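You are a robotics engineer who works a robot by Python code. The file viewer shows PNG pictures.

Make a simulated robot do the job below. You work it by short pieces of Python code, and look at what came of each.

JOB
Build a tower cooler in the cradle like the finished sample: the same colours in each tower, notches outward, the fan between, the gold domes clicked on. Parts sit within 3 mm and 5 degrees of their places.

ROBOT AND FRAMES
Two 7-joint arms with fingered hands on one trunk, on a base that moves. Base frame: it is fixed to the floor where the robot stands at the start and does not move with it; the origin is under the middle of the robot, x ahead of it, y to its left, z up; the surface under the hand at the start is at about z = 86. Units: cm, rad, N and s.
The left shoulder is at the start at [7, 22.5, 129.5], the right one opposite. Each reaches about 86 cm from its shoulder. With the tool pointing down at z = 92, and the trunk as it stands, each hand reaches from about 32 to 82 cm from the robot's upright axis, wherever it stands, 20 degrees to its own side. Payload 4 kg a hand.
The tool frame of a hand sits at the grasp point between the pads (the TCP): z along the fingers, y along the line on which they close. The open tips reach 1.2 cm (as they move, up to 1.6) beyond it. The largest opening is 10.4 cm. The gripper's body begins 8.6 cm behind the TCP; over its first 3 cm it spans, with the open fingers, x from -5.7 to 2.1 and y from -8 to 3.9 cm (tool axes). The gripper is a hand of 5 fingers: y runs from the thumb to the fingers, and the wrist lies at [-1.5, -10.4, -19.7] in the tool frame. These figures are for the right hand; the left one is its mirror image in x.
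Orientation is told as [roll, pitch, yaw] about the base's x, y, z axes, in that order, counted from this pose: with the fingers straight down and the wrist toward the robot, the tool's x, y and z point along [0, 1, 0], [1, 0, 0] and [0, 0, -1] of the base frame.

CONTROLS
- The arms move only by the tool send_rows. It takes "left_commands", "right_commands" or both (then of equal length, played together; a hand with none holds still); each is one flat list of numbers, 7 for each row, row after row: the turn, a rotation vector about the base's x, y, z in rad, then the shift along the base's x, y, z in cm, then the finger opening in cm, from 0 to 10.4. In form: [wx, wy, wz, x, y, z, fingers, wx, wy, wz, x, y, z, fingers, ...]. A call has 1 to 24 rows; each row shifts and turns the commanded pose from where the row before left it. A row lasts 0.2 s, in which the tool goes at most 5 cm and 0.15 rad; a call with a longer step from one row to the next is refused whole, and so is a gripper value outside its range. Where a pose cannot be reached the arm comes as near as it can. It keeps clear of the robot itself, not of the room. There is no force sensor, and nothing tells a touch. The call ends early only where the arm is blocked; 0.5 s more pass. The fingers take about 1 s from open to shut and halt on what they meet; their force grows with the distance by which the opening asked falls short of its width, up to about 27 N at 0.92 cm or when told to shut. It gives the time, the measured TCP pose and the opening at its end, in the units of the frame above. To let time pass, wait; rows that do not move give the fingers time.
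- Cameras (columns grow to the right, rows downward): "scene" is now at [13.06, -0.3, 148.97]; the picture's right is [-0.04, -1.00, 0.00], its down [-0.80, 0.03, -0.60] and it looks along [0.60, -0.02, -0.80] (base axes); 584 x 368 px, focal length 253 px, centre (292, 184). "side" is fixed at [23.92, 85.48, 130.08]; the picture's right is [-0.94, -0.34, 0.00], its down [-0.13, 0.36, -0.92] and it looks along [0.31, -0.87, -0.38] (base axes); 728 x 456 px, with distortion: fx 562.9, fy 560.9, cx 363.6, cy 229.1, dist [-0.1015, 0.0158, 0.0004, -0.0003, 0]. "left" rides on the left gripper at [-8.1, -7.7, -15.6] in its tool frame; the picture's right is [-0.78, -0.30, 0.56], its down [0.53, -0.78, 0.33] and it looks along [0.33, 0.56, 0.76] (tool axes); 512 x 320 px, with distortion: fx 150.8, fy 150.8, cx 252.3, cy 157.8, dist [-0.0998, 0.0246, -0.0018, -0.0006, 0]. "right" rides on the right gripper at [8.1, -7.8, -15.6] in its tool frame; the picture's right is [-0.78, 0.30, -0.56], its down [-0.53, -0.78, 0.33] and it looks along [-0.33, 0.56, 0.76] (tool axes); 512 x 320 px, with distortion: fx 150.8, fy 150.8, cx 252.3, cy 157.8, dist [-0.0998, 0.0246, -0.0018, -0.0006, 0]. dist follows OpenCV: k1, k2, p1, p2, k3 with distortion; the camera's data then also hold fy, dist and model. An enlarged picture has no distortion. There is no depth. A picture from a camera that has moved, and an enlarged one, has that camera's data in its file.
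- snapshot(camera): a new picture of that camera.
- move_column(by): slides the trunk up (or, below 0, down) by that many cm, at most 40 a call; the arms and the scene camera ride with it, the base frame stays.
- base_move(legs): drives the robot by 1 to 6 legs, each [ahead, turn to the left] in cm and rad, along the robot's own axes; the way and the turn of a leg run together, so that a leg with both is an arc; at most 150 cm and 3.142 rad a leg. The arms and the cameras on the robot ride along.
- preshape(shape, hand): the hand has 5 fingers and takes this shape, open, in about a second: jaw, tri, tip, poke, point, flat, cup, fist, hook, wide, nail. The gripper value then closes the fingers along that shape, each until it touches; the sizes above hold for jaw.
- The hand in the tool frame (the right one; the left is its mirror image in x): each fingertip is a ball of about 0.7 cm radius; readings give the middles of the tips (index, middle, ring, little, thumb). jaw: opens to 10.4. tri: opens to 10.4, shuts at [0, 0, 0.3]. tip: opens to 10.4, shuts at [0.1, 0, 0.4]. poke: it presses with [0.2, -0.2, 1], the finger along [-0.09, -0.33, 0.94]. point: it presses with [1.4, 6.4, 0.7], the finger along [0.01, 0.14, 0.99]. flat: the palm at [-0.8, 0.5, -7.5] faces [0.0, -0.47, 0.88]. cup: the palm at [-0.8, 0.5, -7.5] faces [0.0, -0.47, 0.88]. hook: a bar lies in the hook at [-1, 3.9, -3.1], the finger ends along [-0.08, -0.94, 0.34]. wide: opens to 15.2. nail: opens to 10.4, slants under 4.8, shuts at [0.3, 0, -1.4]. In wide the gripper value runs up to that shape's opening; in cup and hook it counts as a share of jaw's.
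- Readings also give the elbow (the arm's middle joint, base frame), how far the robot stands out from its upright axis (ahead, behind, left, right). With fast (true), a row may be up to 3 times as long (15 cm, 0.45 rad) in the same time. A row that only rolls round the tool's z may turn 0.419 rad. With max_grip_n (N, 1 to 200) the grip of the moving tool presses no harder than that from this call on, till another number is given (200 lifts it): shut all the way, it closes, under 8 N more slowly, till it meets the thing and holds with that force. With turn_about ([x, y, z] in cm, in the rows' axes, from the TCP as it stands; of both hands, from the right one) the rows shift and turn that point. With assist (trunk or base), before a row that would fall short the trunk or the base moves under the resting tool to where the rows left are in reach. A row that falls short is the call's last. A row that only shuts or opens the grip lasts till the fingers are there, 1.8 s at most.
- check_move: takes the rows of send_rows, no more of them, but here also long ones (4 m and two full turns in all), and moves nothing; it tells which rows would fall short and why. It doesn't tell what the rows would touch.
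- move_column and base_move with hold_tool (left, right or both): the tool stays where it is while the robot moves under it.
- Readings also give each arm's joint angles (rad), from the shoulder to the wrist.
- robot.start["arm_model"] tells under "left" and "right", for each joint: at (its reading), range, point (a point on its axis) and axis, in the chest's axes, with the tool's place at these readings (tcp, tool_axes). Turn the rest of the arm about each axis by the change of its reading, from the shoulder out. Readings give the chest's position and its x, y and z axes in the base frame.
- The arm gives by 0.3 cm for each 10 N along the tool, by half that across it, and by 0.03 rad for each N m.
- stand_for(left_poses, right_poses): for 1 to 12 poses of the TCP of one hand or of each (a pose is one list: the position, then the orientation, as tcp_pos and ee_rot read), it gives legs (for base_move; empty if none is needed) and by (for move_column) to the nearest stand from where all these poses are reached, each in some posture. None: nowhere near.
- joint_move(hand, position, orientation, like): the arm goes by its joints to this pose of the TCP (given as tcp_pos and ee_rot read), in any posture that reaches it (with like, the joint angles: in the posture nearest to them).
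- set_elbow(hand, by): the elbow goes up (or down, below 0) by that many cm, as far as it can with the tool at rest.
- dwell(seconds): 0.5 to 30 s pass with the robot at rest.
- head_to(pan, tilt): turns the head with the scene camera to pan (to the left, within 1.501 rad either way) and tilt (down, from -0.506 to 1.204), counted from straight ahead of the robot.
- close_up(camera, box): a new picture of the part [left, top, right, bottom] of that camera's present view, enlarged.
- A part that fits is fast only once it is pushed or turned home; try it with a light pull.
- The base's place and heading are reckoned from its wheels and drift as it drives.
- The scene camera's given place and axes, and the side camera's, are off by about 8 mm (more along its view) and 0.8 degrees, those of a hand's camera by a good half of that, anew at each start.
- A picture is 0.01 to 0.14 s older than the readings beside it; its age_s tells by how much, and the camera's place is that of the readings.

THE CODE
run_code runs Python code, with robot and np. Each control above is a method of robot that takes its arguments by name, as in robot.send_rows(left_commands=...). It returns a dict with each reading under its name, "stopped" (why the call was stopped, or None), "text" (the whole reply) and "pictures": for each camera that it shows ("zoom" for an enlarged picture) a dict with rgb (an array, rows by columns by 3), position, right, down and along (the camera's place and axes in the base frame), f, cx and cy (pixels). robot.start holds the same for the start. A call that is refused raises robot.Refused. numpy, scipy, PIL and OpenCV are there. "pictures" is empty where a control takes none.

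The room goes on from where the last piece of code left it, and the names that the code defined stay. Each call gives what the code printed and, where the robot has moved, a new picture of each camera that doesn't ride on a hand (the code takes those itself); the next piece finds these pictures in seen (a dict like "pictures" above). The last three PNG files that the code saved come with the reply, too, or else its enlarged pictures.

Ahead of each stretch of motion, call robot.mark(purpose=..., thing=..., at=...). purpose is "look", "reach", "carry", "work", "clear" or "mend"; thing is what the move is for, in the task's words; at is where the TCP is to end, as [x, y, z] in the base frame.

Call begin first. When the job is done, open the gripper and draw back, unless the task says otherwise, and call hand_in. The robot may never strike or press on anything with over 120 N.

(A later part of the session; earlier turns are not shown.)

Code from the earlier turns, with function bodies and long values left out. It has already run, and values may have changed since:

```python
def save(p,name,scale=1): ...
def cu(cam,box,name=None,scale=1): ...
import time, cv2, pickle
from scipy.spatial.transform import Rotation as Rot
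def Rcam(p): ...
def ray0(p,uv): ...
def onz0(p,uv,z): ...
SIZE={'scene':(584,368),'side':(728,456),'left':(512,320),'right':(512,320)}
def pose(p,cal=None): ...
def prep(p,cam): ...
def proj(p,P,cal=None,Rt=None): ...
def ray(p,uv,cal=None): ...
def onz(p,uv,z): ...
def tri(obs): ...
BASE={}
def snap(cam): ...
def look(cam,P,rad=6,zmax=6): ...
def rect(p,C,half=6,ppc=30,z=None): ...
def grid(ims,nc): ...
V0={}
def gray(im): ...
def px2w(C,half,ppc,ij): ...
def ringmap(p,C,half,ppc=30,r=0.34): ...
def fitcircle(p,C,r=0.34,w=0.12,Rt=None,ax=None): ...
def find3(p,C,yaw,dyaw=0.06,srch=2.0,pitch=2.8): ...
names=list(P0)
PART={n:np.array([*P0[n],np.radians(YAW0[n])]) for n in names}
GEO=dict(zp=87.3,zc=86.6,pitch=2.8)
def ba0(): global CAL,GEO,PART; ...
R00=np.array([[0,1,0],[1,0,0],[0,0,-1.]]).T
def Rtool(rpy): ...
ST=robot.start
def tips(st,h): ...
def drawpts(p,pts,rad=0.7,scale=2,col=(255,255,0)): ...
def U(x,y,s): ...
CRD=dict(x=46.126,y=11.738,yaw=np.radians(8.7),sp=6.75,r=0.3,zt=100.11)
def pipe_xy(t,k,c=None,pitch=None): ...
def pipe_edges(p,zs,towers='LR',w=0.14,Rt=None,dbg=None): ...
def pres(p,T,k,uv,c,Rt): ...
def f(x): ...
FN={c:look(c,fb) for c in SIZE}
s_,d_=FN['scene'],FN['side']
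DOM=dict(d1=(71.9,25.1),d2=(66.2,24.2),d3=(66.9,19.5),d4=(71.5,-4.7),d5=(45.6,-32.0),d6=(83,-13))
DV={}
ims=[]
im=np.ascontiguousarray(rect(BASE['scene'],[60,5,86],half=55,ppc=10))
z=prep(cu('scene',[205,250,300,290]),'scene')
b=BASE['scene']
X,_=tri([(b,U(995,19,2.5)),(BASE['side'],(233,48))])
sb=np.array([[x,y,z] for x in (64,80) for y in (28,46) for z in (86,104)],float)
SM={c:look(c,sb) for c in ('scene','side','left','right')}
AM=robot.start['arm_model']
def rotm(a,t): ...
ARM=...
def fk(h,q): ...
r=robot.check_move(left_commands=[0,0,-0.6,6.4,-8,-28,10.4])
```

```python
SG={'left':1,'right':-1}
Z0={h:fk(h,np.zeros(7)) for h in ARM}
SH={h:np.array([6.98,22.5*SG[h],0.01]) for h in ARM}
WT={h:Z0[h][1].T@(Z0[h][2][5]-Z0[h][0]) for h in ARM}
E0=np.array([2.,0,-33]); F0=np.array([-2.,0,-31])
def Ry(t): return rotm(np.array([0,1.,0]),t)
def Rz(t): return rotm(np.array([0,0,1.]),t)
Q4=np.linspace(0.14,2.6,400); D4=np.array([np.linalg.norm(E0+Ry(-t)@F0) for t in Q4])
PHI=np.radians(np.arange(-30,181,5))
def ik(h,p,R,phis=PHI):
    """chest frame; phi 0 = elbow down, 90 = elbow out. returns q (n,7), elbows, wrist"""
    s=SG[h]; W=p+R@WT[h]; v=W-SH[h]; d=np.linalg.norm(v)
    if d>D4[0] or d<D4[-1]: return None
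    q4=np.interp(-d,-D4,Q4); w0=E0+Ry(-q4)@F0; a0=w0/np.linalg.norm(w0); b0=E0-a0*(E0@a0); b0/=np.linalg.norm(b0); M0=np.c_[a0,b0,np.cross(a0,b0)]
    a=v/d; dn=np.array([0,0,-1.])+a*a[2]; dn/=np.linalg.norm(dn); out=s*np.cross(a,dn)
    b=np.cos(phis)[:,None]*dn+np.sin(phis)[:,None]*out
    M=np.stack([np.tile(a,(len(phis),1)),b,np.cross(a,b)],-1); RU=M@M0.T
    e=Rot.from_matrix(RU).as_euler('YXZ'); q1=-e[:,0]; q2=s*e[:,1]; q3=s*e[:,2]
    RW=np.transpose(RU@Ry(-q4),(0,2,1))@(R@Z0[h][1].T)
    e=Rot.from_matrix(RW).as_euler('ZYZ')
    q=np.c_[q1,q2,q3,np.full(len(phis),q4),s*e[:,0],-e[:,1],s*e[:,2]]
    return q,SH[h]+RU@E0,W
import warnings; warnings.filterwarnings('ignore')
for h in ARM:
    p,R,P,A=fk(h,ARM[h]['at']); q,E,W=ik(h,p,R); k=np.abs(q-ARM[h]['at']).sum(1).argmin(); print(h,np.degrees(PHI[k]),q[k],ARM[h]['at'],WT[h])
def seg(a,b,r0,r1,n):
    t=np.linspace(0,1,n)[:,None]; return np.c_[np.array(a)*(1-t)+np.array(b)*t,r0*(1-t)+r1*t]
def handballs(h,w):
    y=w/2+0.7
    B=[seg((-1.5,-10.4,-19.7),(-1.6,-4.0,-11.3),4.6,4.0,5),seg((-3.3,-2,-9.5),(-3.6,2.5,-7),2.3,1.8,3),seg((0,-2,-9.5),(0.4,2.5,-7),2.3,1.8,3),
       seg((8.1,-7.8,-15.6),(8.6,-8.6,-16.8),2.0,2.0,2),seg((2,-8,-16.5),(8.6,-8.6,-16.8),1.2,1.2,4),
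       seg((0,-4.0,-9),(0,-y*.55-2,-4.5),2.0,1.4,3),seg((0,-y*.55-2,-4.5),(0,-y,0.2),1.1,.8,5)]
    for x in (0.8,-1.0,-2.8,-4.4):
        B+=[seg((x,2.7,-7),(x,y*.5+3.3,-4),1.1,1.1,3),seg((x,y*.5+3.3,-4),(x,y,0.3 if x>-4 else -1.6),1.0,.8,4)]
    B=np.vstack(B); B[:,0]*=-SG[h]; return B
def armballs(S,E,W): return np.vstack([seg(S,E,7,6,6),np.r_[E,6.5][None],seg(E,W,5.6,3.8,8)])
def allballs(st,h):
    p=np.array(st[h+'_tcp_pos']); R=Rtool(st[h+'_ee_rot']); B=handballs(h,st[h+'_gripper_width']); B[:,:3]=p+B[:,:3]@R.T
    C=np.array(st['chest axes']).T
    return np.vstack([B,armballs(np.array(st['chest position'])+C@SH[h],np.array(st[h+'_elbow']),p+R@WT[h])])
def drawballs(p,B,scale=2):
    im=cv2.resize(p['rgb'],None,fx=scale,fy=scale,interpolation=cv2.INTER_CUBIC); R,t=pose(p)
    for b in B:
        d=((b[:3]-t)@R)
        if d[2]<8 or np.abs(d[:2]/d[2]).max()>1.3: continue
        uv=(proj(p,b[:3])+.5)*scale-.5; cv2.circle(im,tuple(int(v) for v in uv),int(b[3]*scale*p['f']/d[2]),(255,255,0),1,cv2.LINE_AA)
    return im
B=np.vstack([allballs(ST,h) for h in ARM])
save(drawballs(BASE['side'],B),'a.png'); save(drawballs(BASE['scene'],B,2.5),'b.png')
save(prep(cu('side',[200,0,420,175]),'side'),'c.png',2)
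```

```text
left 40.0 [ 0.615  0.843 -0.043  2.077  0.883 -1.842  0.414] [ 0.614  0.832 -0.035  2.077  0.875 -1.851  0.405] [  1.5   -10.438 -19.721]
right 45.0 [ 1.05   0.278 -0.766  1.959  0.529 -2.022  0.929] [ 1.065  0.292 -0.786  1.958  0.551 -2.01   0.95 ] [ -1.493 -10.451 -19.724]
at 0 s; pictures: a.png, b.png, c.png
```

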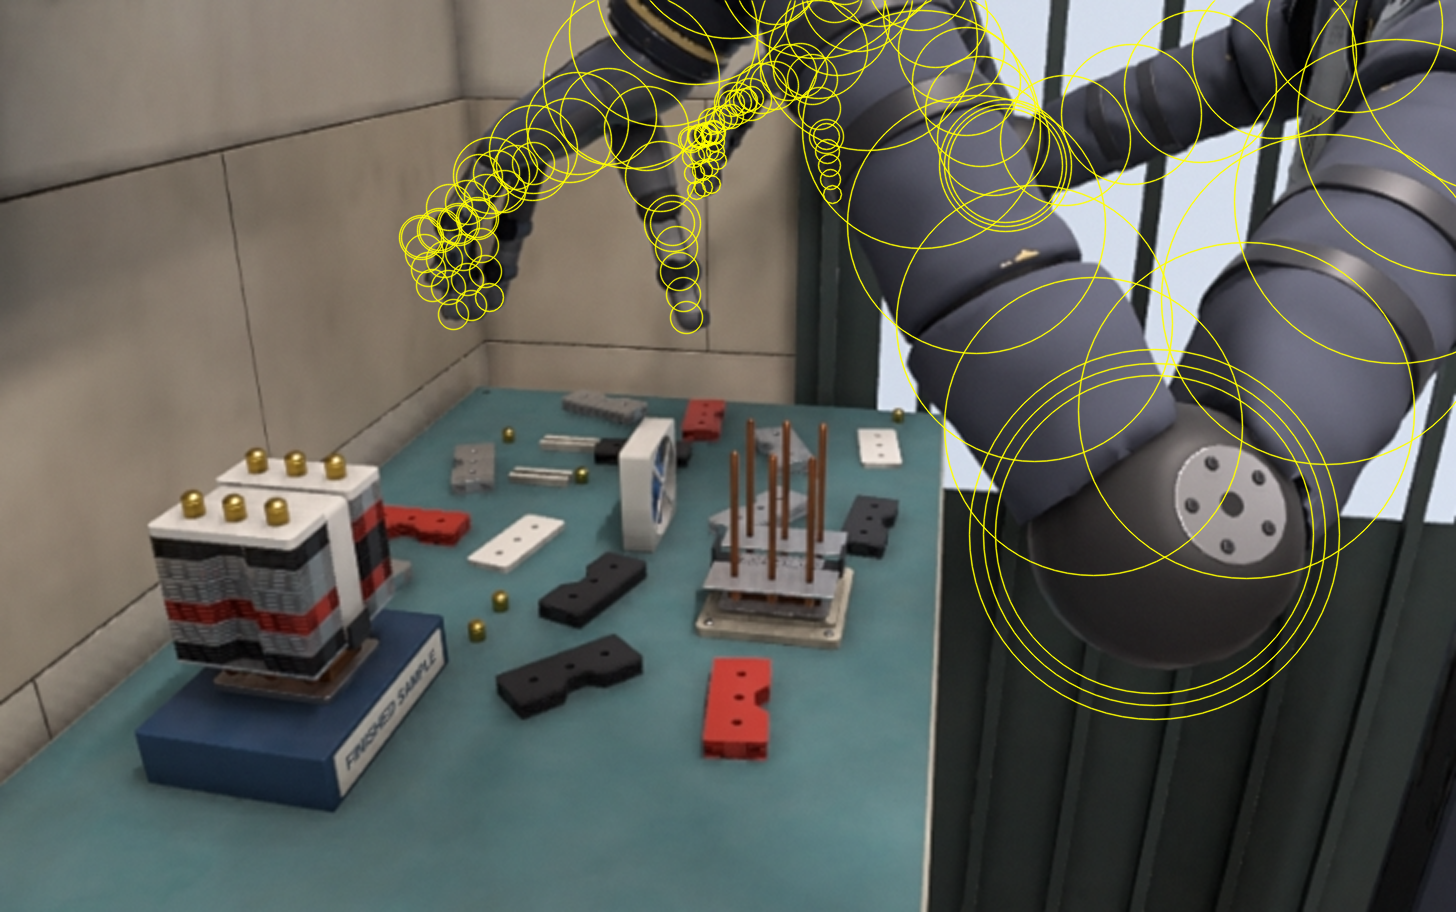

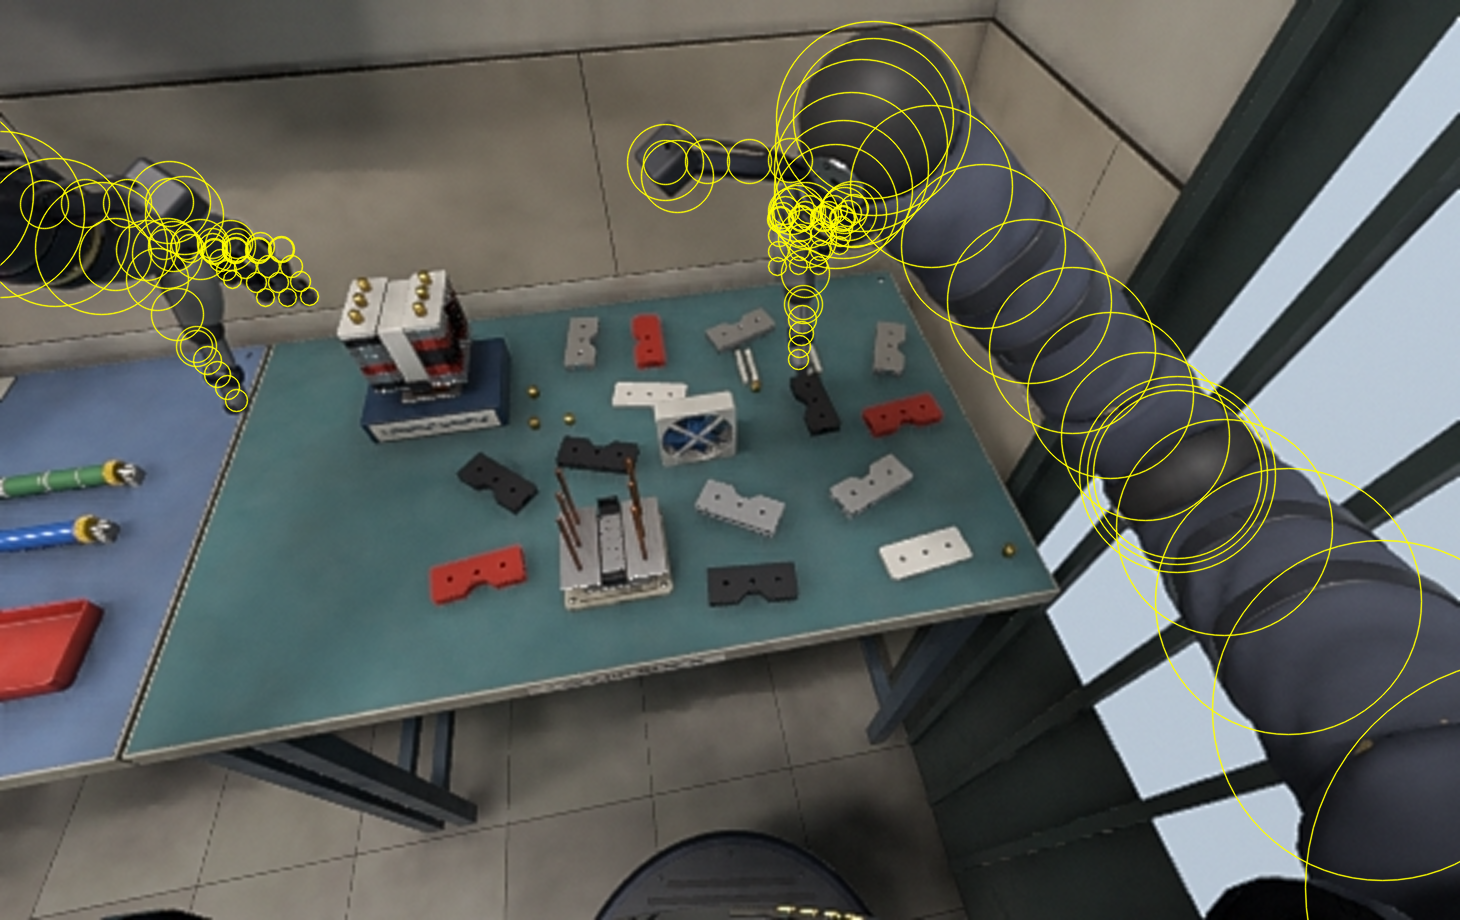

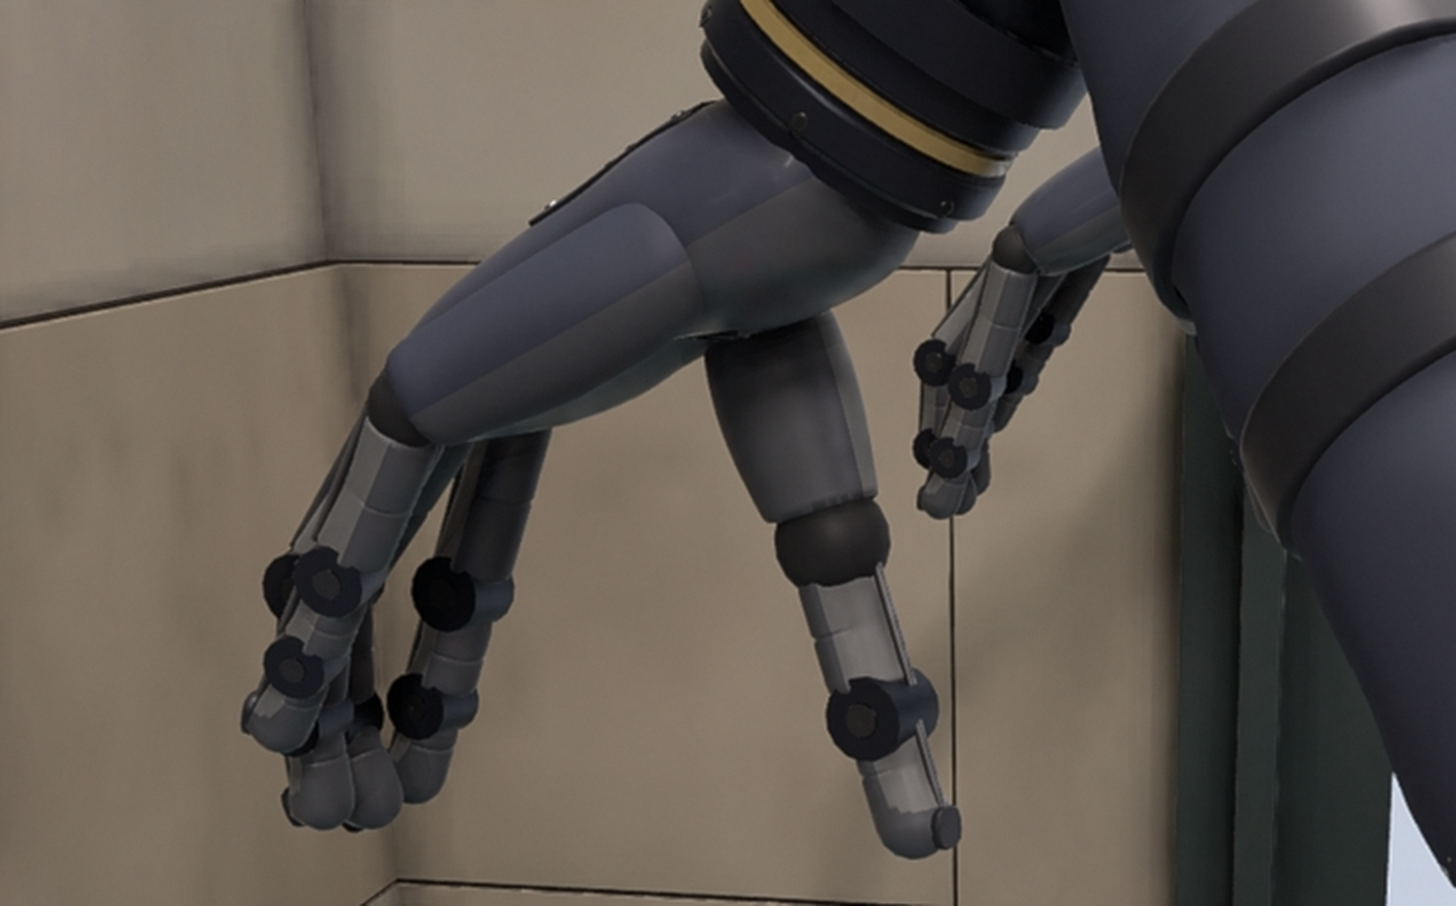

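```python
p=SM
sam=[tri([(SM['scene'],U(*a,2.5)),(SM['side'],U(*b,2))]) for a,b in [((530,243),(540,183)),((819,210),(671,94)),((541,840),(748,717)),((1185,755),(979,428))]]
print(sam)
YT=np.radians(8.6); UT=np.array([np.cos(YT),np.sin(YT),0]); VT=np.array([-UT[1],UT[0],0])
def sdbox(X,c,yaw,half,top,bot=60):
    u=np.array([np.cos(yaw),np.sin(yaw)]); v=np.array([-u[1],u[0]]); d=X[...,:2]-np.array(c)
    q=np.stack([np.abs(d@u)-half[0],np.abs(d@v)-half[1],np.maximum(X[...,2]-top,bot-X[...,2])],-1)
    return np.linalg.norm(np.maximum(q,0),axis=-1)+np.minimum(q.max(-1),0)
SAMC=(sam[0][0][:2]+sam[1][0][:2])/2
FANP=np.array([60.69,2.73,np.radians(100)])
OB=dict(sample=lambda X:sdbox(X,SAMC,YT,(5,5.5),sam[0][0][2]),plinth=lambda X:sdbox(X,SAMC,YT,(6,8.2),89),
 cooler=lambda X:sdbox(X,(CRD['x'],CRD['y']),YT,(5.2,5.5),100.2),fan=lambda X:sdbox(X,FANP[:2],FANP[2],(4.6,1.3),95.3),
 rwall=lambda X:(X-np.array([43.4,-39.2,0]))@VT,fwall=lambda X:-(X-np.array([98.2,-34.2,0]))@UT,
 table=lambda X:sdbox(X,(55,60),YT,(29,95),86,80))
def torso(Xc): return sdbox(Xc,(-1,0),0,(12,14),25,-60)
def Ryaw(deg,pitch=0): return Rz(np.radians(deg))@Ry(np.radians(pitch))@R00
def feas(h,p,R,stand,skip=(),phis=PHI):
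    Rb=Rz(stand[2]); tb=np.array([stand[0],stand[1],129.5+stand[3]])
    s=ik(h,Rb.T@(np.array(p,float)-tb),Rb.T@R,phis)
    if s is None: return None
    q,E,W=s; rg=ARM[h]['rng']; jm=np.minimum(q-rg[:,0],rg[:,1]-q); jm[:,3]=np.minimum(jm[:,3],(q[:,3]-0.3)); jm=jm.min(1)
    t=np.array([0,.25,.5,.75,1])[None,:,None]; X=E[:,None]*(1-t)+W*t; rad=np.array([7,5.5,5,4.2,4.2])
    cl=(torso(X)-rad).min(1); Xw=X@Rb.T+tb
    for k,f in OB.items():
        if k not in skip: cl=np.minimum(cl,(f(Xw)-rad).min(1))
    return jm,cl,q
def handclear(h,p,R,w,skip=('table',)):
    B=handballs(h,w); X=np.array(p)+B[:,:3]@R.T
    d={k:(f(X)-B[:,3]).min() for k,f in OB.items() if k not in skip}; k=min(d,key=d.get); return round(d[k],1),k
COL=dict(A='k',B='k',C='k',D='k',E='r',F='r',G='r',H='g',I='g',J='g',K='g',L='g',W1='w',W2='w')
def wrap(a): return (a+180)%360-180
CAND=[]
for n in names:
    for T in 'LR':
        for place in (8.6,98.6,-81.4):
            for flip in ((0,180) if n[0]=='W' else (0,)):
                pick=wrap(np.degrees(PART[n][2])+flip+(0 if T=='L' else 180)-8.6+place)
                for h in ARM:
                    if not(-75<-SG[h]*pick<135) or not (-20<-SG[h]*place<110): continue
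                    if n[0]=='W' and place==8.6: continue
                    c=handclear(h,[*PART[n][:2],87.1],Ryaw(pick),10.4 if place==8.6 else 5.6)
                    if c[0]>0: CAND.append((n,T,h,round(pick,1),place,c))
print(len(CAND))
def score(h,p,R,st,skip=()):
    f=feas(h,p,R,st,skip)
    if f is None: return 0
    return int(((f[0]>0.08)&(f[1]>0.5)&(PHI>=0)&(PHI<=np.radians(100))).sum())
import itertools
def evalstand(st,verbose=False):
    pl={}
    for T in 'LR':
        for h in ARM:
            for y in (8.6,98.6,-81.4):
                pl[T,h,y]=min(score(h,[*pipe_xy(T,0),z],Ryaw(y),st) for z in (94,103)) if -20<-SG[h]*y<110 else 0
    best={}
    for n,T,h,pick,place,c in CAND:
        if pl[T,h,place]==0: continue
        s=min(pl[T,h,place],score(h,[*PART[n][:2],87.1],Ryaw(pick),st))
        if verbose and s>0: print(n,COL[n],T,h,pick,place,c,s,pl[T,h,place])
        if s>best.get((n,T),(0,))[0]: best[n,T]=(s,h,pick,place)
    tot=[]
    for col,nl in (('k',2),('r',1),('g',3),('w',1)):
        ns=[n for n in names if COL[n]==col]
        tot+=max([sorted(best.get((n,'L' if n in cmb else 'R'),(0,))[0] for n in ns) for cmb in itertools.combinations(ns,nl)])
    return sorted(tot)
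t0=time.time(); res=[]
for bx in (0,4,8,12):
    for by in (0,5,10):
        for th in (-10,0,10):
            for dz in (-10,-5,0,5):
                res.append((evalstand((bx,by,np.radians(th),dz)),(bx,by,th,dz)))
print(time.time()-t0)
res.sort(key=lambda r:-sum(np.sqrt(r[0][:6])))
for r in res[:15]: print(r)
```

```text
[(array([ 70.625,  40.044, 103.883]), [0.025, 0.025]), (array([ 71.666,  33.333, 103.863]), [0.033, 0.033]), (array([63.099, 43.754, 90.327]), [0.094, 0.094]), (array([66.105, 27.471, 89.875]), [0.005, 0.005])]
54
9.429422616958618
([4, 8, 12, 13, 13, 13, 14, 14, 14, 19, 20, 20, 20, 20], (12, 10, 0, 5))
([0, 9, 13, 13, 14, 16, 19, 19, 19, 19, 19, 20, 20, 20], (8, 10, 10, 5))
([7, 7, 9, 9, 11, 11, 11, 12, 12, 15, 18, 18, 18, 18], (12, 10, -10, 0))
([4, 7, 9, 9, 11, 12, 12, 13, 17, 17, 18, 18, 18, 18], (8, 10, 0, 0))
([4, 8, 8, 9, 10, 10, 10, 10, 11, 17, 18, 19, 19, 19], (12, 5, 0, 5))
([0, 8, 9, 9, 13, 13, 14, 15, 16, 16, 18, 18, 18, 20], (4, 10, 10, 0))
([0, 8, 9, 10, 11, 12, 12, 12, 12, 20, 20, 20, 20, 20], (8, 5, 10, 5))
([5, 6, 6, 6, 9, 10, 10, 10, 11, 12, 18, 20, 20, 20], (12, 5, 10, 5))
([5, 6, 6, 6, 8, 10, 11, 12, 12, 13, 15, 15, 15, 16], (4, 10, 10, -10))
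([6, 6, 6, 6, 7, 7, 8, 9, 10, 10, 16, 20, 20, 20], (8, 0, 10, 0))
([6, 6, 6, 6, 6, 7, 7, 9, 9, 11, 17, 19, 19, 19], (12, 0, 10, 5))
([3, 6, 6, 6, 8, 8, 9, 9, 10, 15, 17, 17, 17, 17], (8, 5, 0, -5))
([3, 5, 6, 6, 8, 8, 9, 9, 10, 16, 16, 19, 19, 19], (12, 5, 0, 0))
([0, 6, 7, 7, 10, 11, 12, 14, 15, 15, 16, 16, 16, 17], (4, 10, 10, -5))
([4, 4, 4, 4, 9, 9, 9, 9, 9, 10, 17, 18, 18, 18], (12, 5, 10, 0))
at 0 s; pictures: none, as the robot has not moved
```

```python
OB['plinth']=lambda X:sdbox(X,SAMC,YT,(6.3,8.3),90.1)
res=[]
for bx in (6,8,10,12,14):
    for by in (8,11,14,17):
        for th in (-10,-5,0,5,10):
            for dz in (-4,-2,0,2,4,6):
                res.append((evalstand((bx,by,np.radians(th),dz)),(bx,by,th,dz)))
res.sort(key=lambda r:-sum(np.sqrt(r[0][:6])))
for r in res[:15]: print(r)
b=res[0][1]; evalstand((b[0],b[1],np.radians(b[2]),b[3]),True)
```

```text
([9, 9, 15, 15, 15, 16, 18, 18, 18, 19, 19, 19, 19, 20], (14, 14, -10, 4))
([4, 10, 15, 16, 16, 17, 18, 18, 18, 20, 20, 20, 20, 20], (10, 14, 0, 4))
([3, 12, 15, 15, 16, 17, 19, 19, 19, 19, 19, 19, 21, 21], (14, 14, -5, 6))
([6, 11, 14, 14, 14, 16, 20, 20, 20, 20, 20, 20, 20, 20], (10, 11, 5, 6))
([3, 9, 15, 16, 17, 17, 19, 19, 19, 19, 19, 19, 19, 20], (12, 14, -5, 4))
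([4, 10, 14, 14, 14, 15, 19, 19, 19, 20, 20, 20, 20, 20], (12, 11, 0, 6))
([9, 9, 11, 12, 13, 14, 14, 14, 14, 19, 19, 19, 19, 20], (14, 11, -10, 4))
([4, 9, 13, 13, 14, 17, 17, 17, 17, 19, 19, 19, 19, 20], (10, 11, 0, 4))
([6, 10, 12, 12, 12, 14, 15, 16, 19, 19, 20, 20, 20, 20], (10, 8, 5, 6))
([5, 7, 13, 13, 14, 14, 14, 14, 14, 19, 19, 19, 19, 20], (10, 11, 5, 4))
([8, 8, 10, 10, 14, 14, 14, 16, 16, 17, 17, 17, 17, 17], (12, 14, -10, 0))
([3, 10, 13, 13, 13, 14, 17, 18, 18, 19, 19, 19, 20, 20], (14, 11, -5, 6))
([3, 9, 13, 13, 13, 15, 16, 16, 16, 19, 19, 19, 19, 19], (12, 11, -5, 4))
([0, 13, 14, 14, 15, 18, 20, 20, 20, 20, 20, 20, 20, 20], (8, 11, 10, 6))
([8, 8, 10, 10, 12, 14, 14, 14, 15, 16, 18, 18, 18, 18], (14, 14, -10, 2))
A k L right 55.7 8.6 (np.float64(0.3), 'cooler') 9 9
B k R right 80.7 8.6 (np.float64(0.5), 'cooler') 18 18
C k L right 93.0 8.6 (np.float64(1.5), 'cooler') 9 9
C k R right 3.0 98.6 (np.float64(6.2), 'cooler') 15 17
D k L right 12.9 8.6 (np.float64(6.8), 'fan') 9 9
D k L right 102.9 98.6 (np.float64(6.0), 'fan') 19 19
E r R left -74.2 8.6 (np.float64(2.0), 'cooler') 2 2
E r R right 15.8 98.6 (np.float64(3.0), 'cooler') 15 17
F r L right 8.0 8.6 (np.float64(3.3), 'fwall') 9 9
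G r R right -74.3 8.6 (np.float64(4.1), 'rwall') 18 18
G r R right 15.7 98.6 (np.float64(4.6), 'rwall') 14 17
H g R left 1.5 8.6 (np.float64(1.6), 'fwall') 2 2
H g R left -88.5 -81.4 (np.float64(1.4), 'sample') 20 20
I g L right 29.5 98.6 (np.float64(3.5), 'fwall') 19 19
J g R right -13.0 8.6 (np.float64(2.1), 'rwall') 18 18
K g L right -23.4 98.6 (np.float64(0.5), 'cooler') 19 19
K g R left -23.4 -81.4 (np.float64(0.3), 'fan') 14 20
L g L right -58.2 8.6 (np.float64(7.4), 'fan') 9 9
L g L right 31.8 98.6 (np.float64(9.3), 'rwall') 15 19
L g R right 121.8 8.6 (np.float64(5.8), 'rwall') 10 18
W1 w L right -3.7 98.6 (np.float64(2.1), 'fan') 19 19
W1 w R right -3.7 98.6 (np.float64(2.1), 'fan') 17 17
W1 w R left -3.7 -81.4 (np.float64(3.2), 'fan') 19 20
W2 w L right 15.6 98.6 (np.float64(8.7), 'rwall') 16 19
W2 w R right 15.6 98.6 (np.float64(8.7), 'rwall') 16 17
at 0 s; pictures: none, as the robot has not moved
```

```python
def pk(n,y,dx=0): 
    R=Ryaw(y); return (n,np.r_[PART[n][:2],87.1]+dx*R[:,0],R)
POS=[pk('A',55.7),pk('D',12.9),pk('F',8),pk('I',29.5),pk('K',-23.4,-3.2),pk('L',31.8),pk('B',80.7),pk('C',3),pk('E',15.8),pk('G',15.7),pk('H',1.5),pk('J',-13),pk('W1',-3.7),pk('W2',15.6),
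 ('fan',np.r_[FANP[:2],93.5],Ryaw(100)),('d1',np.array([71.8,24.8,87]),Ryaw(50)),('d5',np.array([45.5,-32,87]),Ryaw(-15)),('d6',np.array([83.7,-12.4,87]),Ryaw(0))]
for T in 'LR':
    for y in (8.6,98.6):
        for z in (95,103): POS.append(('%s%d_%d'%(T,y,z),np.r_[pipe_xy(T,0),z],Ryaw(y)))
POS.append(('fanup',np.array([CRD['x'],CRD['y'],108.5]),Ryaw(8.6)))
def rng(h,p,R,st):
    f=feas(h,p,R,st,('cooler',) if p[2]>94.5 else ())
    if f is None: return None
    ok=(f[0]>0.08)&(f[1]>0.5)
    return (int(round(np.degrees(PHI[ok].min()))),int(round(np.degrees(PHI[ok].max())))) if ok.any() else None
def cost(st):
    c=0
    for n,p,R in POS:
        r=rng('right',p,R,st)
        c+=60 if r is None else max(0,r[0]-30)*0.6+max(0,65-r[1])
    return c
res=[]
for bx in (4,6,8,10,12,14):
    for by in (8,11,14,17,20,23):
        for th in (-5,0,5,10,15,20,25):
            for dz in (-6,-3,0,3,6):
                res.append((cost((bx,by,np.radians(th),dz)),(bx,by,th,dz)))
res.sort(key=lambda r:r[0])
print(res[:25])
for c,b in res[:3]:
    print(b,[(n,rng('right',p,R,(b[0],b[1],np.radians(b[2]),b[3]))) for n,p,R in POS])
print([(n,handclear('right',p,R,10.4 if n in 'ADFBHJfan' else 5.6)) for n,p,R in POS[:18]])
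```

```text
[(84.0, (4, 8, 20, 6)), (87.0, (8, 11, 10, 6)), (90.0, (12, 8, 10, 6)), (92.0, (10, 11, 5, 6)), (92.0, (12, 11, 0, 6)), (95.0, (6, 8, 20, 6)), (97.0, (6, 8, 15, 6)), (102.0, (8, 8, 10, 6)), (102.0, (14, 11, -5, 6)), (105.0, (4, 11, 15, 3)), (105.0, (8, 8, 15, 6)), (105.0, (14, 8, 5, 6)), (108.0, (6, 11, 10, 3)), (108.0, (12, 14, -5, 3)), (110.0, (10, 8, 10, 6)), (117.0, (10, 8, 5, 6)), (118.0, (8, 11, 5, 3)), (119.0, (4, 8, 20, 3)), (119.0, (14, 11, 0, 6)), (120.0, (4, 11, 25, 6)), (120.0, (4, 14, 20, 6)), (120.0, (6, 11, 15, 6)), (120.0, (6, 11, 20, 6)), (120.0, (6, 11, 25, 6)), (120.0, (6, 14, 15, 6))]
(4, 8, 20, 6) [('A', (-5, 130)), ('D', (-30, 135)), ('F', (-30, 140)), ('I', (-30, 135)), ('K', (0, 125)), ('L', (-5, 65)), ('B', (-30, 130)), ('C', (0, 120)), ('E', (10, 125)), ('G', (-30, 65)), ('H', None), ('J', (-30, 145)), ('W1', (-25, 135)), ('W2', (20, 80)), ('fan', (-10, 130)), ('d1', (-30, 135)), ('d5', (20, 85)), ('d6', (-30, 145)), ('L8_95', (5, 130)), ('L8_103', (5, 140)), ('L98_95', (0, 125)), ('L98_103', (5, 125)), ('R8_95', (0, 120)), ('R8_103', (0, 125)), ('R98_95', (0, 125)), ('R98_103', (15, 120)), ('fanup', (70, 140))]
(8, 11, 10, 6) [('A', (5, 130)), ('D', (-30, 135)), ('F', (-30, 135)), ('I', (-30, 135)), ('K', (0, 120)), ('L', (0, 70)), ('B', (-25, 130)), ('C', (-5, 115)), ('E', (15, 125)), ('G', (-30, 65)), ('H', None), ('J', (-30, 140)), ('W1', (-20, 135)), ('W2', (20, 85)), ('fan', (-5, 130)), ('d1', (-15, 135)), ('d5', (15, 90)), ('d6', (-30, 140)), ('L8_95', (10, 130)), ('L8_103', (10, 150)), ('L98_95', (5, 130)), ('L98_103', (5, 130)), ('R8_95', (5, 120)), ('R8_103', (5, 130)), ('R98_95', (0, 125)), ('R98_103', (15, 125)), ('fanup', (75, 150))]
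(12, 8, 10, 6) [('A', (10, 130)), ('D', (-5, 55)), ('F', (-25, 135)), ('I', (-30, 140)), ('K', (-5, 115)), ('L', (5, 60)), ('B', (0, 130)), ('C', (-10, 100)), ('E', (20, 110)), ('G', (-30, 55)), ('H', (0, 130)), ('J', (-30, 60)), ('W1', (0, 130)), ('W2', (30, 80)), ('fan', (-5, 130)), ('d1', (-10, 135)), ('d5', (30, 85)), ('d6', (-30, 140)), ('L8_95', (15, 135)), ('L8_103', (75, 145)), ('L98_95', (5, 130)), ('L98_103', (5, 135)), ('R8_95', (10, 120)), ('R8_103', (10, 140)), ('R98_95', (0, 125)), ('R98_103', (10, 125)), ('fanup', (85, 160))]
[('A', (np.float64(0.3), 'cooler')), ('D', (np.float64(6.8), 'fan')), ('F', (np.float64(3.3), 'fwall')), ('I', (np.float64(3.5), 'fwall')), ('K', (np.float64(0.7), 'cooler')), ('L', (np.float64(9.3), 'rwall')), ('B', (np.float64(0.5), 'cooler')), ('C', (np.float64(6.2), 'cooler')), ('E', (np.float64(3.0), 'cooler')), ('G', (np.float64(4.5), 'rwall')), ('H', (np.float64(1.4), 'sample')), ('J', (np.float64(2.1), 'rwall')), ('W1', (np.float64(2.1), 'fan')), ('W2', (np.float64(8.7), 'rwall')), ('fan', (np.float64(0.1), 'fan')), ('d1', (np.float64(-1.0), 'plinth')), ('d5', (np.float64(-0.3), 'rwall')), ('d6', (np.float64(4.9), 'fwall'))]
at 0 s; pictures: none, as the robot has not moved
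```

```python
for b in [(8,11,10),(9,11,9),(10,11,9),(9,12,9)]:
    for dz in (0,3,6,12):
        print(b,dz,' '.join('%s%s'%(n,str(rng('right',p,R,(b[0],b[1],np.radians(b[2]),dz))).replace(' ','')) for n,p,R in POS))
def rect_part(p,q,z,ppc=60,hx=5.6,hy=3):
    a=(np.arange(int(2*hx*ppc))-(int(2*hx*ppc)-1)/2)/ppc; b=-(np.arange(int(2*hy*ppc))-(int(2*hy*ppc)-1)/2)/ppc
    u=np.array([np.cos(q[2]),np.sin(q[2]),0]); v=np.array([-u[1],u[0],0])
    uv=proj(p,np.array([q[0],q[1],z])+a[None,:,None]*u+b[:,None,None]*v).astype(np.float32)
    return cv2.remap(p['rgb'],uv[...,0],uv[...,1],cv2.INTER_CUBIC)
OUT=np.array([(-4.8,-2),(4.8,-2),(4.8,2),(1.65,2),(0.75,1.0),(-0.75,1.0),(-1.65,2),(-4.8,2)])
ims=[]
for n,c in (('E','scene'),('E','left'),('K','right'),('G','side'),('W2','scene'),('W1','left')):
    im=rect_part(V0[n,c],PART[n],GEO['zp'] if len(n)==1 else GEO['zc'])
    for x,y in OUT: cv2.circle(im,(int((x+5.6)*60),int((3-y)*60)),2,(0,255,0),-1)
    ims.append(im)
save(grid(ims,2),'a.png')
```

```text
(8, 11, 10) 0 A(40,135) D(-30,65) F(-30,135) I(-30,140) K(0,120) L(-5,65) B(-10,130) C(-5,115) E(15,130) G(-30,60) H(-10,135) J(-30,135) W1(5,135) W2(15,80) fan(10,130) d1(5,135) d5(-30,85) d6(-30,140) L8_95(10,140) L8_103(80,165) L98_95(5,130) L98_103(20,135) R8_95(0,130) R8_103None R98_95(10,125) R98_103(25,125) fanupNone
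(8, 11, 10) 3 A(30,130) D(-30,130) F(-30,135) I(-30,140) K(0,120) L(-5,65) B(-20,130) C(-5,115) E(15,125) G(-30,60) HNone J(-30,135) W1(-5,135) W2(15,80) fan(5,130) d1(-15,135) d5(15,85) d6(-30,140) L8_95(10,135) L8_103(70,155) L98_95(5,130) L98_103(15,130) R8_95(0,125) R8_103None R98_95(5,125) R98_103(20,125) fanupNone
(8, 11, 10) 6 A(5,130) D(-30,135) F(-30,135) I(-30,135) K(0,120) L(0,70) B(-25,130) C(-5,115) E(15,125) G(-30,65) HNone J(-30,140) W1(-20,135) W2(20,85) fan(-5,130) d1(-15,135) d5(15,90) d6(-30,140) L8_95(10,130) L8_103(10,150) L98_95(5,130) L98_103(5,130) R8_95(5,120) R8_103(5,130) R98_95(0,125) R98_103(15,125) fanup(75,150)
(8, 11, 10) 12 A(5,125) D(-30,140) FNone INone K(-5,125) L(0,75) B(-25,125) C(-5,120) E(15,115) G(-30,75) HNone J(-30,145) W1(-25,130) W2(20,90) fan(-30,125) d1None d5(15,90) d6None L8_95(5,120) L8_103(10,135) L98_95(0,125) L98_103(5,130) R8_95(5,115) R8_103(0,125) R98_95(0,125) R98_103(0,125) fanup(5,140)
(9, 11, 9) 0 A(40,135) D(-30,65) F(-25,135) I(-30,140) K(0,120) L(-5,65) B(-10,130) C(-5,110) E(15,125) G(-30,55) H(-10,135) J(-30,135) W1(5,135) W2(15,80) fan(10,130) d1(5,135) d5(10,85) d6(-30,135) L8_95(10,145) L8_103(80,165) L98_95(5,130) L98_103(20,135) R8_95(0,130) R8_103None R98_95(10,125) R98_103(25,125) fanupNone
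(9, 11, 9) 3 A(30,130) D(-30,130) F(-30,135) I(-30,140) K(-5,120) L(0,65) B(-20,130) C(-5,115) E(15,125) G(-30,60) H(-10,135) J(-30,135) W1(-5,135) W2(15,80) fan(5,130) d1(-10,135) d5(15,85) d6(-30,140) L8_95(10,135) L8_103(75,160) L98_95(5,130) L98_103(15,135) R8_95(5,125) R8_103None R98_95(5,125) R98_103(20,125) fanupNone
(9, 11, 9) 6 A(5,130) D(-30,135) F(-30,135) I(-30,135) K(-5,120) L(0,70) B(-15,130) C(-10,115) E(15,120) G(-30,65) HNone J(-30,140) W1(-20,130) W2(20,85) fan(-5,130) d1(-15,135) d5(15,90) d6(-30,140) L8_95(10,130) L8_103(10,150) L98_95(5,130) L98_103(5,130) R8_95(5,120) R8_103(5,135) R98_95(0,125) R98_103(15,125) fanup(75,155)
(9, 11, 9) 12 A(5,125) D(-30,140) FNone INone K(-5,120) L(0,75) B(-25,125) C(-10,115) E(15,115) G(-30,75) HNone J(-30,145) W1(-25,130) W2(20,90) fan(-30,125) d1None d5(20,95) d6None L8_95(10,120) L8_103(10,135) L98_95(0,125) L98_103(5,130) R8_95(5,115) R8_103(5,125) R98_95(0,125) R98_103(0,125) fanup(10,140)
(10, 11, 9) 0 A(40,135) D(-30,65) F(-10,135) I(-30,135) K(-5,120) L(0,65) B(-10,130) CNone E(15,125) G(-30,55) H(-10,135) J(-30,135) W1(5,135) W2(15,80) fan(15,130) d1(10,135) d5(15,85) d6(-30,135) L8_95(10,145) L8_103(80,165) L98_95(5,130) L98_103(20,135) R8_95(5,130) R8_103None R98_95(10,125) R98_103(25,125) fanupNone
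(10, 11, 9) 3 A(35,130) D(-30,65) F(-25,135) I(-30,140) K(-5,120) L(0,65) B(-5,130) C(-10,110) E(15,120) G(-30,60) H(-10,135) J(-30,135) W1(0,130) W2(20,85) fan(5,130) d1(-10,135) d5(15,90) d6(-30,140) L8_95(10,135) L8_103(75,160) L98_95(5,130) L98_103(15,135) R8_95(5,125) R8_103None R98_95(5,125) R98_103(20,125) fanupNone
(10, 11, 9) 6 A(15,130) D(-30,130) F(-30,135) I(-30,140) K(-5,120) L(0,70) B(-5,130) C(-10,110) E(15,120) G(-30,65) HNone J(-30,140) W1(-10,130) W2(20,85) fan(-5,130) d1(-15,135) d5(20,90) d6(-30,140) L8_95(10,130) L8_103(10,155) L98_95(5,130) L98_103(5,130) R8_95(5,120) R8_103None R98_95(0,125) R98_103(15,125) fanupNone
(10, 11, 9) 12 A(10,125) D(-30,140) F(-30,135) INone K(-5,120) L(0,75) B(-10,125) C(-10,115) E(15,110) G(-30,75) HNone J(-30,145) W1(-15,130) W2(25,90) fan(-30,125) d1(-15,130) d5(20,95) d6(-30,145) L8_95(10,120) L8_103(10,135) L98_95(0,125) L98_103(5,130) R8_95(5,115) R8_103(5,125) R98_95(0,125) R98_103(0,125) fanup(10,140)
(9, 12, 9) 0 A(45,135) D(-30,70) F(-10,135) I(-30,140) K(0,120) L(-5,65) B(-5,130) C(-5,115) E(15,125) G(-30,60) H(-10,135) J(-30,135) W1(10,135) W2(15,85) fan(15,130) d1(10,135) d5(-30,90) d6(-30,135) L8_95(10,140) L8_103(80,165) L98_95(5,130) L98_103(20,135) R8_95(0,130) R8_103None R98_95(15,125) R98_103(25,125) fanupNone
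(9, 12, 9) 3 A(35,130) D(-30,130) F(-30,135) I(-30,140) K(0,120) L(-5,70) B(-15,130) C(-5,115) E(15,125) G(-30,65) H(-15,135) J(-30,135) W1(0,135) W2(15,85) fan(5,130) d1(-15,135) d5(10,90) d6(-30,140) L8_95(10,135) L8_103(70,160) L98_95(5,130) L98_103(15,130) R8_95(5,125) R8_103None R98_95(5,125) R98_103(20,125) fanupNone
(9, 12, 9) 6 A(5,130) D(-30,135) F(-30,135) I(-30,135) K(-5,120) L(0,70) B(-10,130) C(-5,115) E(15,120) G(-30,70) HNone J(-30,140) W1(-20,130) W2(20,90) fan(0,130) d1(-15,135) d5(15,90) d6(-30,140) L8_95(5,130) L8_103(10,150) L98_95(5,130) L98_103(10,130) R8_95(5,120) R8_103None R98_95(0,125) R98_103(15,125) fanupNone
(9, 12, 9) 12 A(5,125) D(-30,140) FNone INone K(-5,125) L(0,80) B(-25,125) C(-5,120) E(15,115) G(-30,80) HNone J(-30,145) W1(-25,130) W2(20,95) fan(-30,125) d1(-25,130) d5(15,95) d6None L8_95(10,120) L8_103(10,130) L98_95(0,125) L98_103(5,130) R8_95(5,115) R8_103(5,120) R98_95(0,125) R98_103(5,125) fanup(5,135)
at 0 s; pictures: a.png
```

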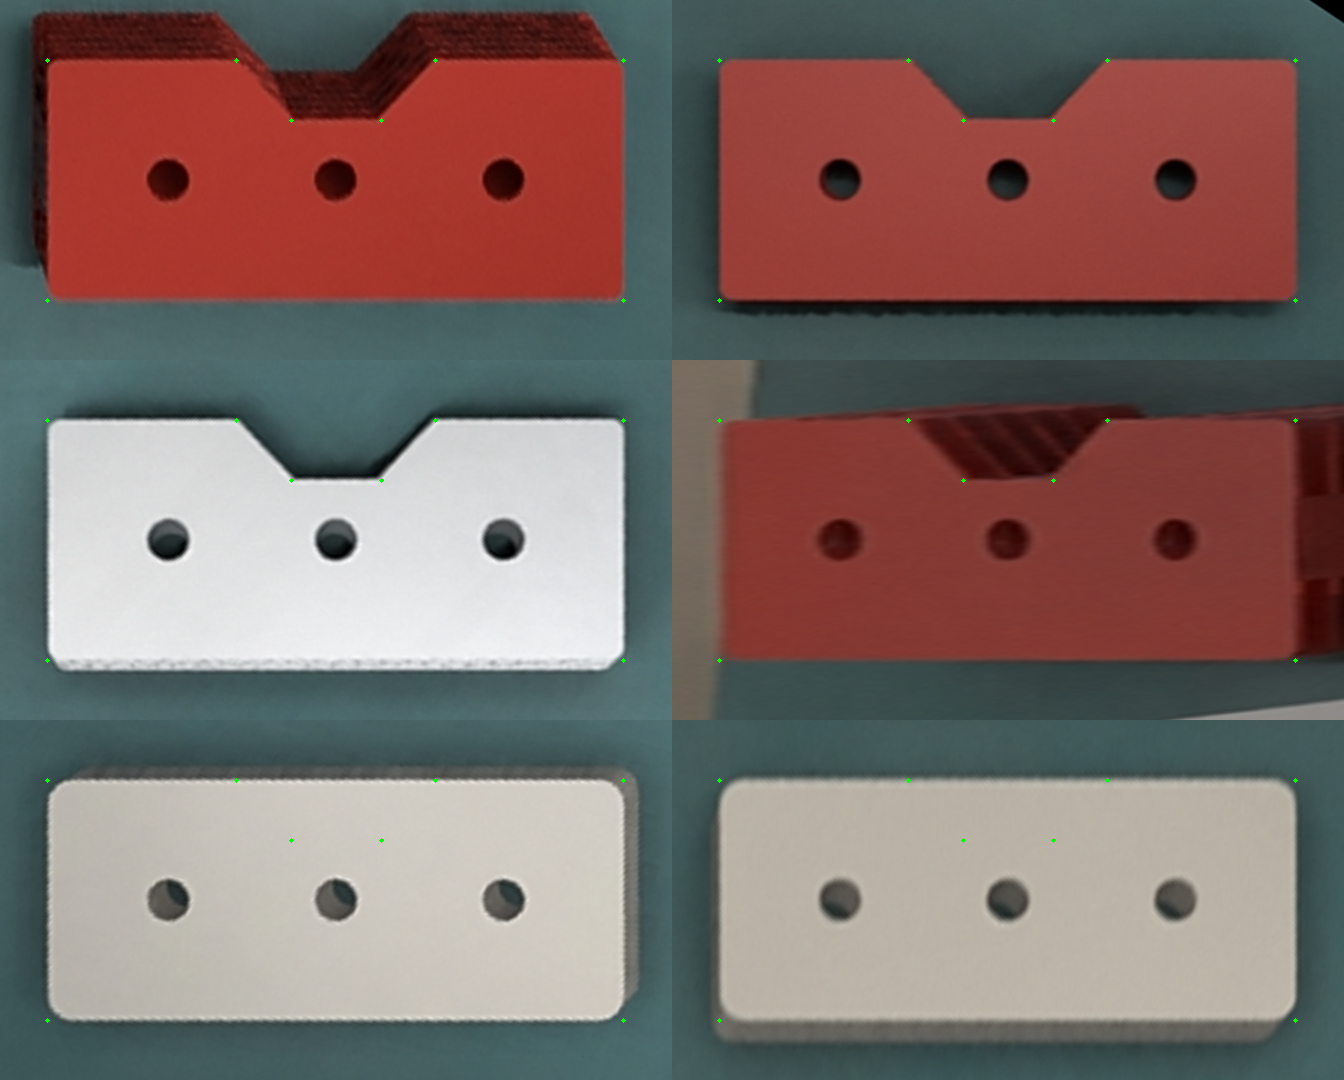

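```python
robot.mark(purpose='reach',thing='fin packs (stand square to the cradle)',at=[61.5,14.0,115.3])
r=robot.base_move(legs=[[0,0.93],[13.6,0],[0,-0.765]]); print(r['text'])
if not r['stopped']:
    r=robot.preshape(shape='tri',hand='right'); print(r['text'])
ST=r; STOP=1
```

```text
time: 5.9
left_tcp_pos: [52.31, 53.41, 115.67]
left_ee_rot: [0.0, 0.0, 0.155]
left_gripper_width: 10.37
left_shape: jaw
left_fingertips: [[-0.58, 5.83, 0.31], [1.1, 5.93, 0.38], [2.75, 5.93, 0.04], [4.32, 5.7, -1.88], [0.0, -5.87, 0.2]]
left_joint angles: [0.616, 0.833, -0.035, 2.075, 0.874, -1.85, 0.405]
left_elbow: [22.2, 60.52, 112.76]
right_tcp_pos: [61.79, 12.94, 115.36]
right_ee_rot: [0.0, 0.002, 0.153]
right_gripper_width: 10.37
right_shape: jaw
right_fingertips: [[0.52, 5.83, 0.31], [-1.03, 5.88, 0.36], [-2.82, 5.93, -0.03], [-4.35, 5.64, -1.84], [-0.05, -5.89, 0.21]]
right_joint angles: [1.066, 0.29, -0.785, 1.957, 0.552, -2.011, 0.949]
right_elbow: [48.2, -13.86, 115.4]
trunk travel left (down, up): [-79.0, 15.0]
robot x, y, heading: [8.26, 11.14, 0.151]
stands out: [60.8, 27.0, 54.8, 37.7]
chest position: [8.24, 11.05, 129.45]
chest axes: [[0.988, 0.1541, -0.0002], [-0.1541, 0.988, -0.0007], [0.0001, 0.0007, 1.0]]
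head pan, tilt: [-0.038, 0.925]
time: 6.8
left_tcp_pos: [52.28, 53.36, 115.68]
left_ee_rot: [0.0, 0.0, 0.155]
left_gripper_width: 10.37
left_shape: jaw
left_fingertips: [[-0.58, 5.83, 0.31], [1.1, 5.93, 0.38], [2.75, 5.93, 0.04], [4.32, 5.7, -1.88], [0.0, -5.87, 0.2]]
left_joint angles: [0.616, 0.833, -0.037, 2.075, 0.874, -1.85, 0.405]
left_elbow: [22.09, 60.66, 112.54]
right_tcp_pos: [61.79, 12.91, 115.37]
right_ee_rot: [0.0, 0.002, 0.155]
right_gripper_width: 10.2
right_shape: tri
right_fingertips: [[0.84, 5.82, 0.31], [-0.85, 5.89, 0.34], [-2.47, -0.7, -4.91], [-3.72, -0.84, -5.57], [-0.05, -5.89, 0.21]]
right_joint angles: [1.066, 0.29, -0.785, 1.957, 0.55, -2.011, 0.949]
right_elbow: [48.13, -13.87, 115.23]
trunk travel left (down, up): [-79.0, 15.0]
robot x, y, heading: [8.26, 11.14, 0.151]
stands out: [60.8, 27.0, 54.8, 37.8]
chest position: [8.17, 10.98, 129.45]
chest axes: [[0.9879, 0.155, -0.0001], [-0.155, 0.9879, 0.0], [0.0001, 0.0001, 1.0]]
head pan, tilt: [-0.038, 0.925]
at 7 s; pictures: scene, side
```

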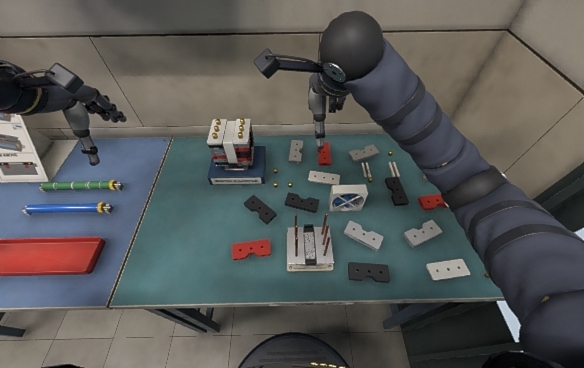

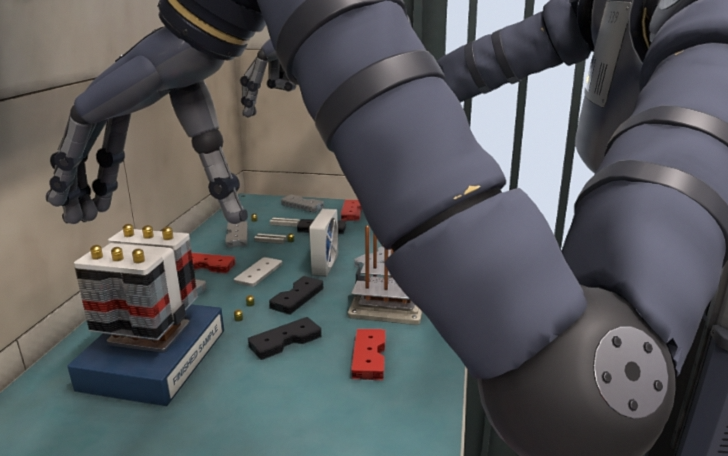

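```python
for c in SIZE: snap(c)
print({k:BASE['right'][k] for k in ('position','right','down','along')})
T=tips(ST,'right')
p1=look('right',T[[0,1,4]].mean(0),rad=7); save(drawpts(p1,T),'a.png')
p2=look('scene',T[[0,1,4]].mean(0)+[0,0,3],rad=8); save(drawpts(p2,T),'b.png')
p3=look('side',T[[0,1,4]].mean(0)+[0,0,3],rad=8); save(drawpts(p3,T),'c.png')
NEW=[]
for n in names:
    z=GEO['zp'] if len(n)==1 else GEO['zc']
    for c in ('scene','left','right'):
        p=look(c,[*PART[n][:2],z],rad=7)
        if p is None: continue
        C,y,s=find3(p,[*PART[n][:2],z],PART[n][2],srch=1.5)
        if s>0.85:
            NEW.append((p,n,C,y)); print(n,c,(C[:2]-PART[n][:2]),round(y-PART[n][2],3),round(s,2))
```

```text
{'position': array([ 52.73,  19.78, 130.9 ]), 'right': array([ 0.413, -0.72 ,  0.558]), 'down': array([-0.685, -0.649, -0.33 ]), 'along': array([ 0.6  , -0.246, -0.761])}
A scene [ 0.021 -0.021] 0.0 1.0
A left [ 0.021 -0.062] 0.0 1.0
A right [0.021 0.104] 0.0 1.0
B scene [ 0.021 -0.021] -0.0 1.0
B left [-0.021 -0.062] -0.0 1.0
B right [-0.021  0.062] -0.0 1.0
C scene [-0.021  0.021] -0.0 1.0
C right [-0.104  0.104] -0.0 1.0
D scene [-0.062 -0.021] -0.0 1.0
E scene [0.062 0.021] -0.0 1.0
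E left [0.021 0.021] -0.0 1.0
E right [0.021 0.146] -0.0 1.0
F left [-0.021 -0.146] 0.0 1.0
F right [0.062 0.021] 0.0 1.0
G right [-0.104 -0.104] -0.015 1.0
H scene [-0.021 -0.062] 0.0 0.99
H left [-0.062 -0.104] 0.0 1.0
H right [0.062 0.021] 0.0 1.0
I scene [-0.104 -0.021] -0.015 0.96
I right [-0.021 -0.021] -0.0 1.0
K scene [-0.021  0.021] 0.0 1.0
K right [-0.062  0.062] 0.0 1.0
L scene [-0.104  0.021] -0.0 1.0
L right [-0.104  0.021] -0.0 1.0
W1 scene [-0.021 -0.062] -0.0 1.0
W1 left [-0.021 -0.062] -0.0 1.0
W1 right [0.021 0.021] -0.0 1.0
W2 scene [-0.104  0.021] -0.0 1.0
at 7 s; pictures: a.png, b.png, c.png
```

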